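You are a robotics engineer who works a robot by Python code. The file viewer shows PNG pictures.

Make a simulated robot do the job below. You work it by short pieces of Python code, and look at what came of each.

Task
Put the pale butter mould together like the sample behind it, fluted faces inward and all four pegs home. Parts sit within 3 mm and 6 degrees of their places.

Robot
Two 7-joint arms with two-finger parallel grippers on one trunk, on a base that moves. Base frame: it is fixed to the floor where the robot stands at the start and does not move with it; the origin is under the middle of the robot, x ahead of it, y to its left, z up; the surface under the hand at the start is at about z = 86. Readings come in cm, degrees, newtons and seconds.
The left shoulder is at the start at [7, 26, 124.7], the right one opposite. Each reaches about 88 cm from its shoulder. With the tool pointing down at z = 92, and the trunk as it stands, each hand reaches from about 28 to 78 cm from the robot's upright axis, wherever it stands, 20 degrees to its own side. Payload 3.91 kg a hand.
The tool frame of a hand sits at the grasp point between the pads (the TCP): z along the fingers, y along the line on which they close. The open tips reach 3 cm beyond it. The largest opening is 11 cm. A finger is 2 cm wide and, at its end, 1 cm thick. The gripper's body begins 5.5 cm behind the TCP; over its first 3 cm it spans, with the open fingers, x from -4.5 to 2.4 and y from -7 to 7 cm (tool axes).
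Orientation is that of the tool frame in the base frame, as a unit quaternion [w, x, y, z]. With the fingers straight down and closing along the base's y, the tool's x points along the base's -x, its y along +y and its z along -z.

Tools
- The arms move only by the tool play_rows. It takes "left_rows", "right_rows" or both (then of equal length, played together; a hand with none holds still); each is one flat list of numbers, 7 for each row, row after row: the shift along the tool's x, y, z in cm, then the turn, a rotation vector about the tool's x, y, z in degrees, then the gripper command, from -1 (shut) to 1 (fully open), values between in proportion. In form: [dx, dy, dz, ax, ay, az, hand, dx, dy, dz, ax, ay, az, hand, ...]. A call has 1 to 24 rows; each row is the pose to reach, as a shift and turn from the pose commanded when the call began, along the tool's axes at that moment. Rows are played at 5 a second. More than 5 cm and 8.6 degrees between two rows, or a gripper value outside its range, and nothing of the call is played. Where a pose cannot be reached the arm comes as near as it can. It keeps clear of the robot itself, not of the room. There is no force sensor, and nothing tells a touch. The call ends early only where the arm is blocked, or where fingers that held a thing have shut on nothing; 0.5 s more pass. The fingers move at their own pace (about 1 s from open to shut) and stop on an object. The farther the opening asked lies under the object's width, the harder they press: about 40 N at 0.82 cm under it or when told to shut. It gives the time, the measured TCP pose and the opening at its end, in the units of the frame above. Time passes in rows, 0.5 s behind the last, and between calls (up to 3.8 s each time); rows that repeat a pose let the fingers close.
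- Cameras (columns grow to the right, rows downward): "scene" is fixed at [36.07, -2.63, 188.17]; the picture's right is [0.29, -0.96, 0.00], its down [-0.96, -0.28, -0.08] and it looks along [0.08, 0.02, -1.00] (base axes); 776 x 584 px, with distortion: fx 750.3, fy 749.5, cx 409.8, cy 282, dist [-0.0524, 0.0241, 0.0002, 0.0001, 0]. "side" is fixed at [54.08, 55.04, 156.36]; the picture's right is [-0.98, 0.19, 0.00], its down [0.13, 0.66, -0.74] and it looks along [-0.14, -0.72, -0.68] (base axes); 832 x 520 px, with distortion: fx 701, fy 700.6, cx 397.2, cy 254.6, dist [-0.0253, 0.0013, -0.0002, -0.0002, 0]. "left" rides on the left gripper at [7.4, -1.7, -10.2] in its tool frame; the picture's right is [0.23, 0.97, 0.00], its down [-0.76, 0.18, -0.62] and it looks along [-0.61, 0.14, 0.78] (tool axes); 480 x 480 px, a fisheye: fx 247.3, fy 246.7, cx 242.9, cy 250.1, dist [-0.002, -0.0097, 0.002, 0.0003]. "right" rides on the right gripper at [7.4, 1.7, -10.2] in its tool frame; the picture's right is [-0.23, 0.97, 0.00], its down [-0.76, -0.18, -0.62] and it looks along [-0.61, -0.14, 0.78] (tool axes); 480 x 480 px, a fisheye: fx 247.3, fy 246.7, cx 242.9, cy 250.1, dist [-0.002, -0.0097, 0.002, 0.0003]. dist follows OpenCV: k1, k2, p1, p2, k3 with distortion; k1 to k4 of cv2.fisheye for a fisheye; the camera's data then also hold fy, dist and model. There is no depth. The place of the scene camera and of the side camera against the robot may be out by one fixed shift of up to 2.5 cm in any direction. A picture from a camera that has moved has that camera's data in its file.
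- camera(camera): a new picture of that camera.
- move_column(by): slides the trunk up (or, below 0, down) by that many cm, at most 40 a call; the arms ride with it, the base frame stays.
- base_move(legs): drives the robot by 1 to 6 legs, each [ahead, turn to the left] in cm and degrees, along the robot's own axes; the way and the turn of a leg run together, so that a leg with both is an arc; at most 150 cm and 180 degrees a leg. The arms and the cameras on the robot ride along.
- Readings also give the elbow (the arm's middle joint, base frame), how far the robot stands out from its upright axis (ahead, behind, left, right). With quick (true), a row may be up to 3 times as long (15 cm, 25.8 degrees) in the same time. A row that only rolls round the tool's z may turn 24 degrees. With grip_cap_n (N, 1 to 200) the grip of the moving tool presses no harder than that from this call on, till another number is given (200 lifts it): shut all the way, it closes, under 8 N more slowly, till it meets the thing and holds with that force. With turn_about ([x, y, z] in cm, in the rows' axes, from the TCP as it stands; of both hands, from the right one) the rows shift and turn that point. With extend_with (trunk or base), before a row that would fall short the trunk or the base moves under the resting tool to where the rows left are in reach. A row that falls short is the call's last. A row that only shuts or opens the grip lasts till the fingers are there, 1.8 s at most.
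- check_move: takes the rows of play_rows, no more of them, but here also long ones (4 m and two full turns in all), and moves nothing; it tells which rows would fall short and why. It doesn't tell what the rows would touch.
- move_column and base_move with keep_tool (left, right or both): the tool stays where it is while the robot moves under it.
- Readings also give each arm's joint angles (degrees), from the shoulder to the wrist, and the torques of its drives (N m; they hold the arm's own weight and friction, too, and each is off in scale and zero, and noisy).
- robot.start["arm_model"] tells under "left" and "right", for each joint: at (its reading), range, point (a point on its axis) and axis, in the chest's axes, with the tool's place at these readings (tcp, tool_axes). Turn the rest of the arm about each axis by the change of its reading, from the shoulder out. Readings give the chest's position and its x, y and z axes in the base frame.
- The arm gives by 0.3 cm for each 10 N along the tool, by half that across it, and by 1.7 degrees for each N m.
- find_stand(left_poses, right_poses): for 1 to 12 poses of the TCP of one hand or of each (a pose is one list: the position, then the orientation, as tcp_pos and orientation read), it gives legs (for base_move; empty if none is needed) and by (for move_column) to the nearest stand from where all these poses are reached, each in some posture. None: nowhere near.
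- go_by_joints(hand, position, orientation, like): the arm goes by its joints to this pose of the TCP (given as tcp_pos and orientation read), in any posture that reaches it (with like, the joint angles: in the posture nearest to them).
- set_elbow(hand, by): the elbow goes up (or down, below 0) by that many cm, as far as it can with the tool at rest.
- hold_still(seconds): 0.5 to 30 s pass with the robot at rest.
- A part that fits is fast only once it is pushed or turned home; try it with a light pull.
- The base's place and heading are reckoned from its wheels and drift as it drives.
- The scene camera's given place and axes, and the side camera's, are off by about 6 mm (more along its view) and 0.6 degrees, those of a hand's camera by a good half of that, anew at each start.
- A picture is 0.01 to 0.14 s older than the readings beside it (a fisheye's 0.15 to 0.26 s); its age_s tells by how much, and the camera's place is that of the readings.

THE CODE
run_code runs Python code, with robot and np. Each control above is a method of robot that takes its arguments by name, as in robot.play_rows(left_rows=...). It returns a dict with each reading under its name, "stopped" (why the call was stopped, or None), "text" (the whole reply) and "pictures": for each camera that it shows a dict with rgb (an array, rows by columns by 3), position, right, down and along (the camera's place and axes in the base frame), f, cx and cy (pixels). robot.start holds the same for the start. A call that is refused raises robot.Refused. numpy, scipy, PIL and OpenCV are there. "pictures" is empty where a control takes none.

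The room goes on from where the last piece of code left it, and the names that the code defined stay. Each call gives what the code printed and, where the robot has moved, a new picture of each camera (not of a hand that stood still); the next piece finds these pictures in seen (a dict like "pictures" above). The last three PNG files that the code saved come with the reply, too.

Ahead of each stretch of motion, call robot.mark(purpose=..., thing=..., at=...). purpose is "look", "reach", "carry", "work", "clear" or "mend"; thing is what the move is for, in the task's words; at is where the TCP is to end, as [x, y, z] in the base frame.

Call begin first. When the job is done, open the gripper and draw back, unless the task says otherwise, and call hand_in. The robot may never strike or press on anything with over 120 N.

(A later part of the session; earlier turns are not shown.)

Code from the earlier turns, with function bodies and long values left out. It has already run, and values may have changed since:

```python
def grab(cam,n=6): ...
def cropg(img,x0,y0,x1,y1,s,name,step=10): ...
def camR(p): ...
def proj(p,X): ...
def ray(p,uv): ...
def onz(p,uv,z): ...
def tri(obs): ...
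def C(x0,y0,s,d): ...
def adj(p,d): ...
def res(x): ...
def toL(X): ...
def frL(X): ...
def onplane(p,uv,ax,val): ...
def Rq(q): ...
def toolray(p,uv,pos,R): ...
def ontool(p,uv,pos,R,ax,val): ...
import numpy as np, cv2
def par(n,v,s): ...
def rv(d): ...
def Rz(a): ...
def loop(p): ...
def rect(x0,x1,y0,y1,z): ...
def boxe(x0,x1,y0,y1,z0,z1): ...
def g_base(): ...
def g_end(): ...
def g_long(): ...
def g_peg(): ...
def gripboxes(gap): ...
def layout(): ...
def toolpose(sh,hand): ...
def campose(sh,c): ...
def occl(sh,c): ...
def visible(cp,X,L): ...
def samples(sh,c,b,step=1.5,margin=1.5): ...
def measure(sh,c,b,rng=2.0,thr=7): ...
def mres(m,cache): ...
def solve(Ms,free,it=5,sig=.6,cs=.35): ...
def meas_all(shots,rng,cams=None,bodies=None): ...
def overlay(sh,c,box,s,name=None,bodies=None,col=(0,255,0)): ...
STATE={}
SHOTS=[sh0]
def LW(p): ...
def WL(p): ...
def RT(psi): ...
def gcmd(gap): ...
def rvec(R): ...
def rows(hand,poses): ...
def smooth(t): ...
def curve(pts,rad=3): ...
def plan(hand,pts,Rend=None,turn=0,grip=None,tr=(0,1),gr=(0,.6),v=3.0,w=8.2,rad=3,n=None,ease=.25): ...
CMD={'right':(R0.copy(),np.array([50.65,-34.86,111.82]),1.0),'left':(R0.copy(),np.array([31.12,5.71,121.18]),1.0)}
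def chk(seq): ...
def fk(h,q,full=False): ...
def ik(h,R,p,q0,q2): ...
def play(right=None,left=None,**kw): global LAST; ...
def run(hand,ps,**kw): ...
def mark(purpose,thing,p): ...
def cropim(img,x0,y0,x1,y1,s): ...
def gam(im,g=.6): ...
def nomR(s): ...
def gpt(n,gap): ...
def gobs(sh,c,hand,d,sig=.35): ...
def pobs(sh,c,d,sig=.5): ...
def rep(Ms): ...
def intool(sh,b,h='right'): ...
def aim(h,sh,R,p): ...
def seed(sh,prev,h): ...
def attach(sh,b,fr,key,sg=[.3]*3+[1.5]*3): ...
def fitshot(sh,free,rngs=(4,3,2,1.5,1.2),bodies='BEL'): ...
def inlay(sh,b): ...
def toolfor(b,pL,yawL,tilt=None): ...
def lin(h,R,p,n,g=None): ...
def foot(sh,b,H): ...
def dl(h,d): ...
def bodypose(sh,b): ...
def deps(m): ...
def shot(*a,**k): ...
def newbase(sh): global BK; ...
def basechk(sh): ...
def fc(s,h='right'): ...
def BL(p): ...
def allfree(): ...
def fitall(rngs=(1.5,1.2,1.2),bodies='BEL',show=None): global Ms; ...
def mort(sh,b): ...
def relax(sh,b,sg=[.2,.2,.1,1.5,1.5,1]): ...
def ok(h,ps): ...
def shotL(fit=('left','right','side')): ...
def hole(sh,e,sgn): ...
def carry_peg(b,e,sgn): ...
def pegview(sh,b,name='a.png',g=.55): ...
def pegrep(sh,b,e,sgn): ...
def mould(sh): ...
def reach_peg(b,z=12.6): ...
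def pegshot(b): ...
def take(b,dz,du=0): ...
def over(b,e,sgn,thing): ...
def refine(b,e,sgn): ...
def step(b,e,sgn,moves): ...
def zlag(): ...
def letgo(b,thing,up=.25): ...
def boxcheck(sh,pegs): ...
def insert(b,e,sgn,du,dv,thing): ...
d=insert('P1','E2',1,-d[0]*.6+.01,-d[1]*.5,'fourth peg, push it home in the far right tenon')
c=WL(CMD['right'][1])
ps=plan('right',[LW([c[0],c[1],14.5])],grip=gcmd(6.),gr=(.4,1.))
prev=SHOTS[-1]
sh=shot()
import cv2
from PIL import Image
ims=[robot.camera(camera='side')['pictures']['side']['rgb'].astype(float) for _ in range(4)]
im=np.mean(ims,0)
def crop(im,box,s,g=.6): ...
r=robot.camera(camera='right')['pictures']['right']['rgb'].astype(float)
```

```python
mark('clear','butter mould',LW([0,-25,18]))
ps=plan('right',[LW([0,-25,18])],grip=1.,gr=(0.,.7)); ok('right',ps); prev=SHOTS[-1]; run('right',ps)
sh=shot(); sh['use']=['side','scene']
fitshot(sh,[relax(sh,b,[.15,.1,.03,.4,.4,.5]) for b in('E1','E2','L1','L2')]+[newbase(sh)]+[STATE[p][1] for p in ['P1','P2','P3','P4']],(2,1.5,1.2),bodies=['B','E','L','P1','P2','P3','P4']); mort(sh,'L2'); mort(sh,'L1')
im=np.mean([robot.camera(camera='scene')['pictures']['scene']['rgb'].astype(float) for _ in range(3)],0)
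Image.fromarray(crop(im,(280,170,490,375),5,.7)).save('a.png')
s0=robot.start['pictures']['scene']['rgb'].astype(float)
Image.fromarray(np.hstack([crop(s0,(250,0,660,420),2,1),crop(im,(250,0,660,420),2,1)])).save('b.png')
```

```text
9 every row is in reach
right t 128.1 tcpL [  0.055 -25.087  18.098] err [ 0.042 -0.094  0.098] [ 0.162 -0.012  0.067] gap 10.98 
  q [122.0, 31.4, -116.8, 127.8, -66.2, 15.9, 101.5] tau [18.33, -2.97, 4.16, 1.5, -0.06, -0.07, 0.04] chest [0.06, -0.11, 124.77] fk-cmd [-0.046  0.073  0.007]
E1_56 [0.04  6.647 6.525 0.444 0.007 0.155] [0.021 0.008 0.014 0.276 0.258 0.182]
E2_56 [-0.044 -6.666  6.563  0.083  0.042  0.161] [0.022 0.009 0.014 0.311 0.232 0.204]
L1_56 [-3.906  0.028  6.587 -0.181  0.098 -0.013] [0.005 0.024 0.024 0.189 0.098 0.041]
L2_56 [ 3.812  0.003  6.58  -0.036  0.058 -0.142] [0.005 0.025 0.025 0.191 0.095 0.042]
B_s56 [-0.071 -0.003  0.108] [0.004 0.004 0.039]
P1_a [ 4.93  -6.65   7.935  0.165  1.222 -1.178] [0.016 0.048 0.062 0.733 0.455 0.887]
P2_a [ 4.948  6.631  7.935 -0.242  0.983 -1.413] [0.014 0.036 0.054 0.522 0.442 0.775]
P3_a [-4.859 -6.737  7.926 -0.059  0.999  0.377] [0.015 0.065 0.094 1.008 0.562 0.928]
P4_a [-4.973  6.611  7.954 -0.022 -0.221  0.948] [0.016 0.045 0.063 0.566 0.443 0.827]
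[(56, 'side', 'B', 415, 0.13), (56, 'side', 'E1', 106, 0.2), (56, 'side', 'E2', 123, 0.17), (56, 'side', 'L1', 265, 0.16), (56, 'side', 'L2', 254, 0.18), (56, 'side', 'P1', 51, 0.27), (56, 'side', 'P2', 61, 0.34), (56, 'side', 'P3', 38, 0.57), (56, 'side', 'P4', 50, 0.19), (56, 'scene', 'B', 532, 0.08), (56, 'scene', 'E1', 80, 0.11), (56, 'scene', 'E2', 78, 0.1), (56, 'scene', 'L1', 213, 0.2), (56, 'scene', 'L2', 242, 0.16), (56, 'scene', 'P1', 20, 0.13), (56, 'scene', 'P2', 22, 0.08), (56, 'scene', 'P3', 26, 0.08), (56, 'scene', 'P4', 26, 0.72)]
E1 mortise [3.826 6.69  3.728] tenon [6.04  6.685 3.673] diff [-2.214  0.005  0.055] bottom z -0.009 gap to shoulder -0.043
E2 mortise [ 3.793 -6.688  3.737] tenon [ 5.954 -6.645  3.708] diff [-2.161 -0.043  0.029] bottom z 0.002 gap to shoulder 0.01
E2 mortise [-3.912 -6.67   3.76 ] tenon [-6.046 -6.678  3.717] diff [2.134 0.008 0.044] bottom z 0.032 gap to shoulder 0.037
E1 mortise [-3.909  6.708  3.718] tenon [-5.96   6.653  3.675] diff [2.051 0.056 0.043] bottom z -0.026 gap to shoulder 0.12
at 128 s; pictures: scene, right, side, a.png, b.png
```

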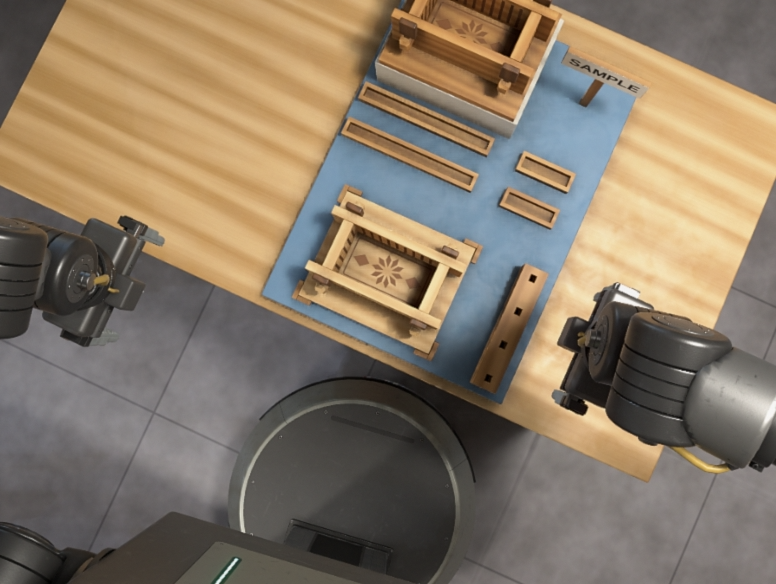

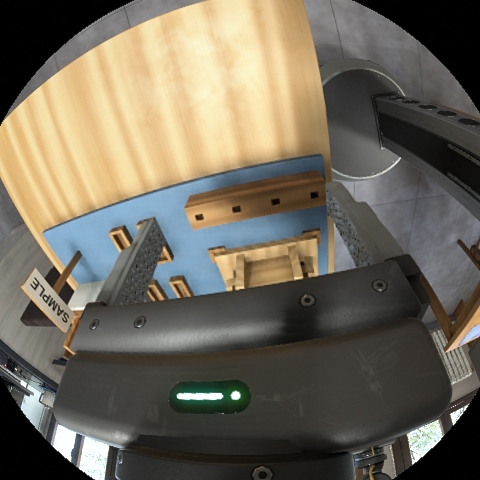

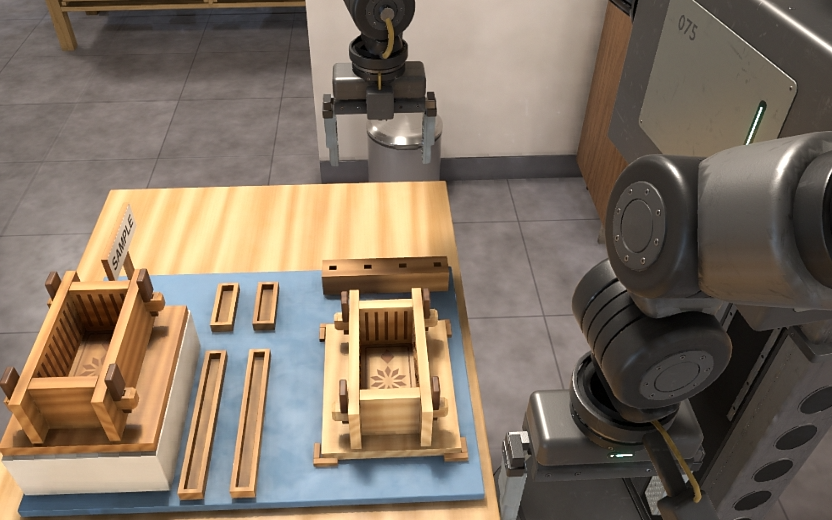

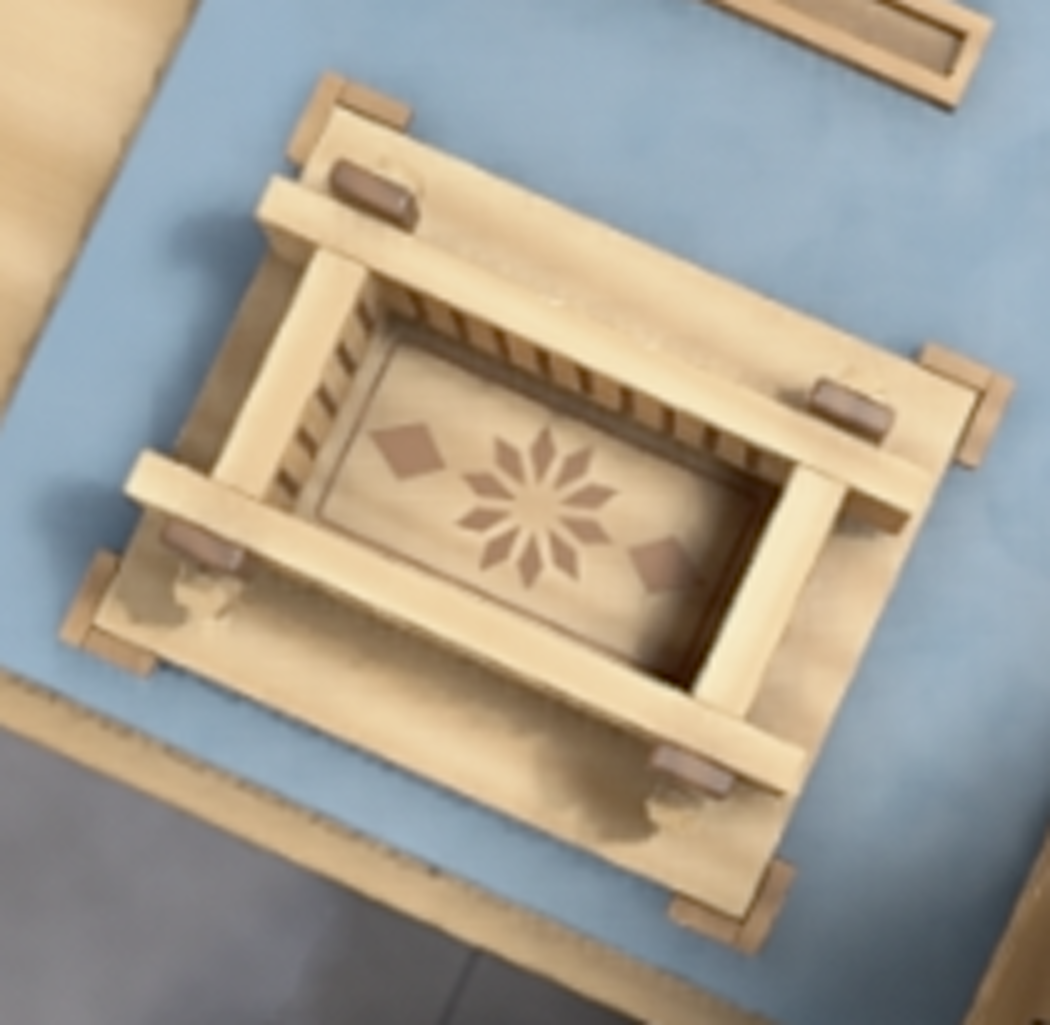

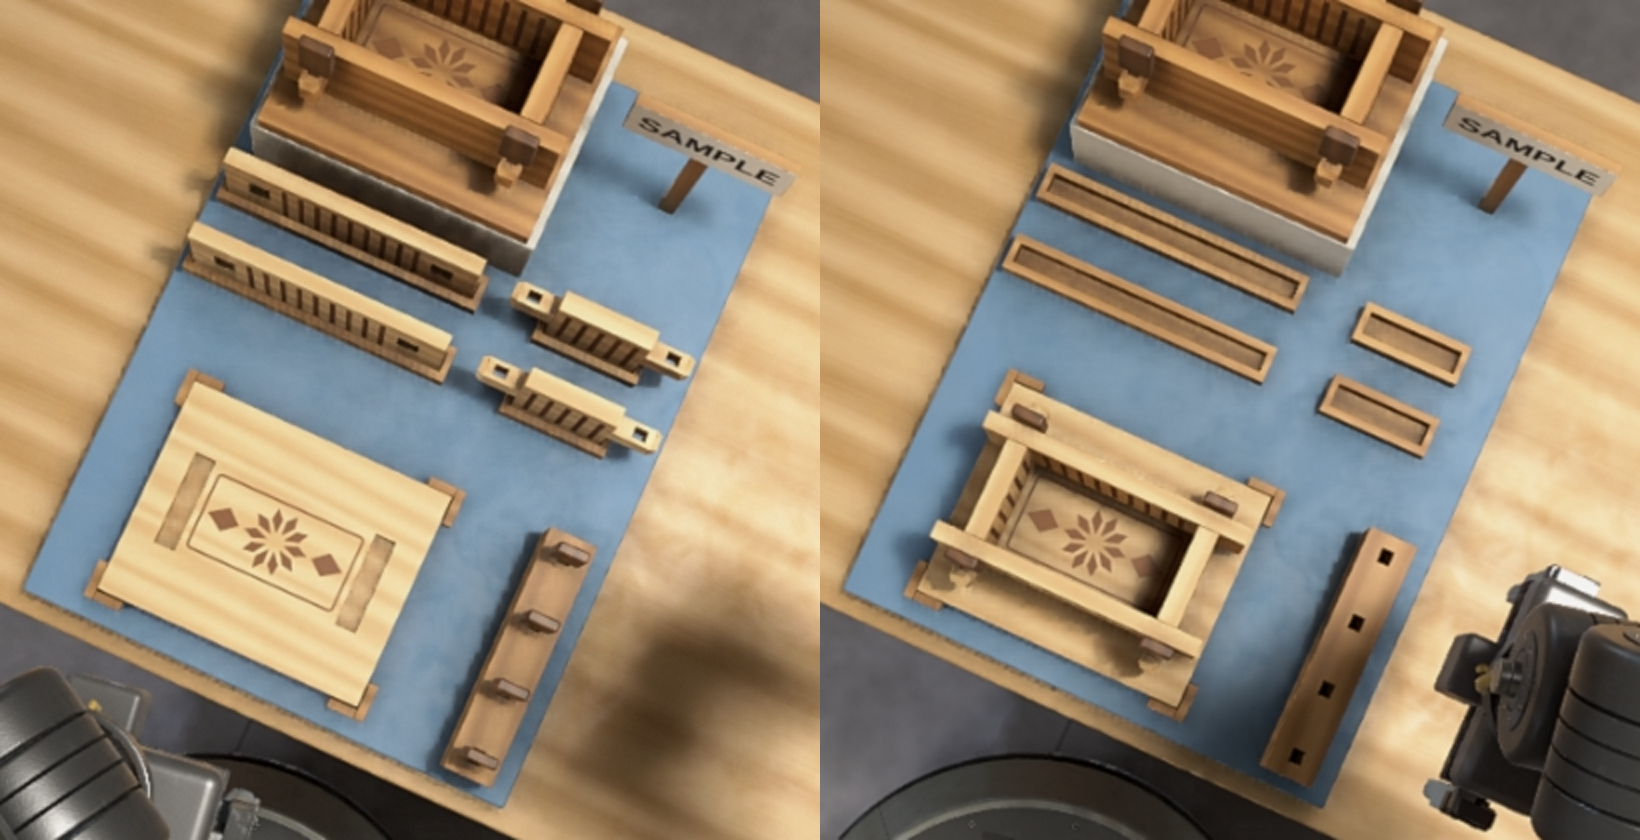

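Request:
hand_in()

```text
Handed in.
```

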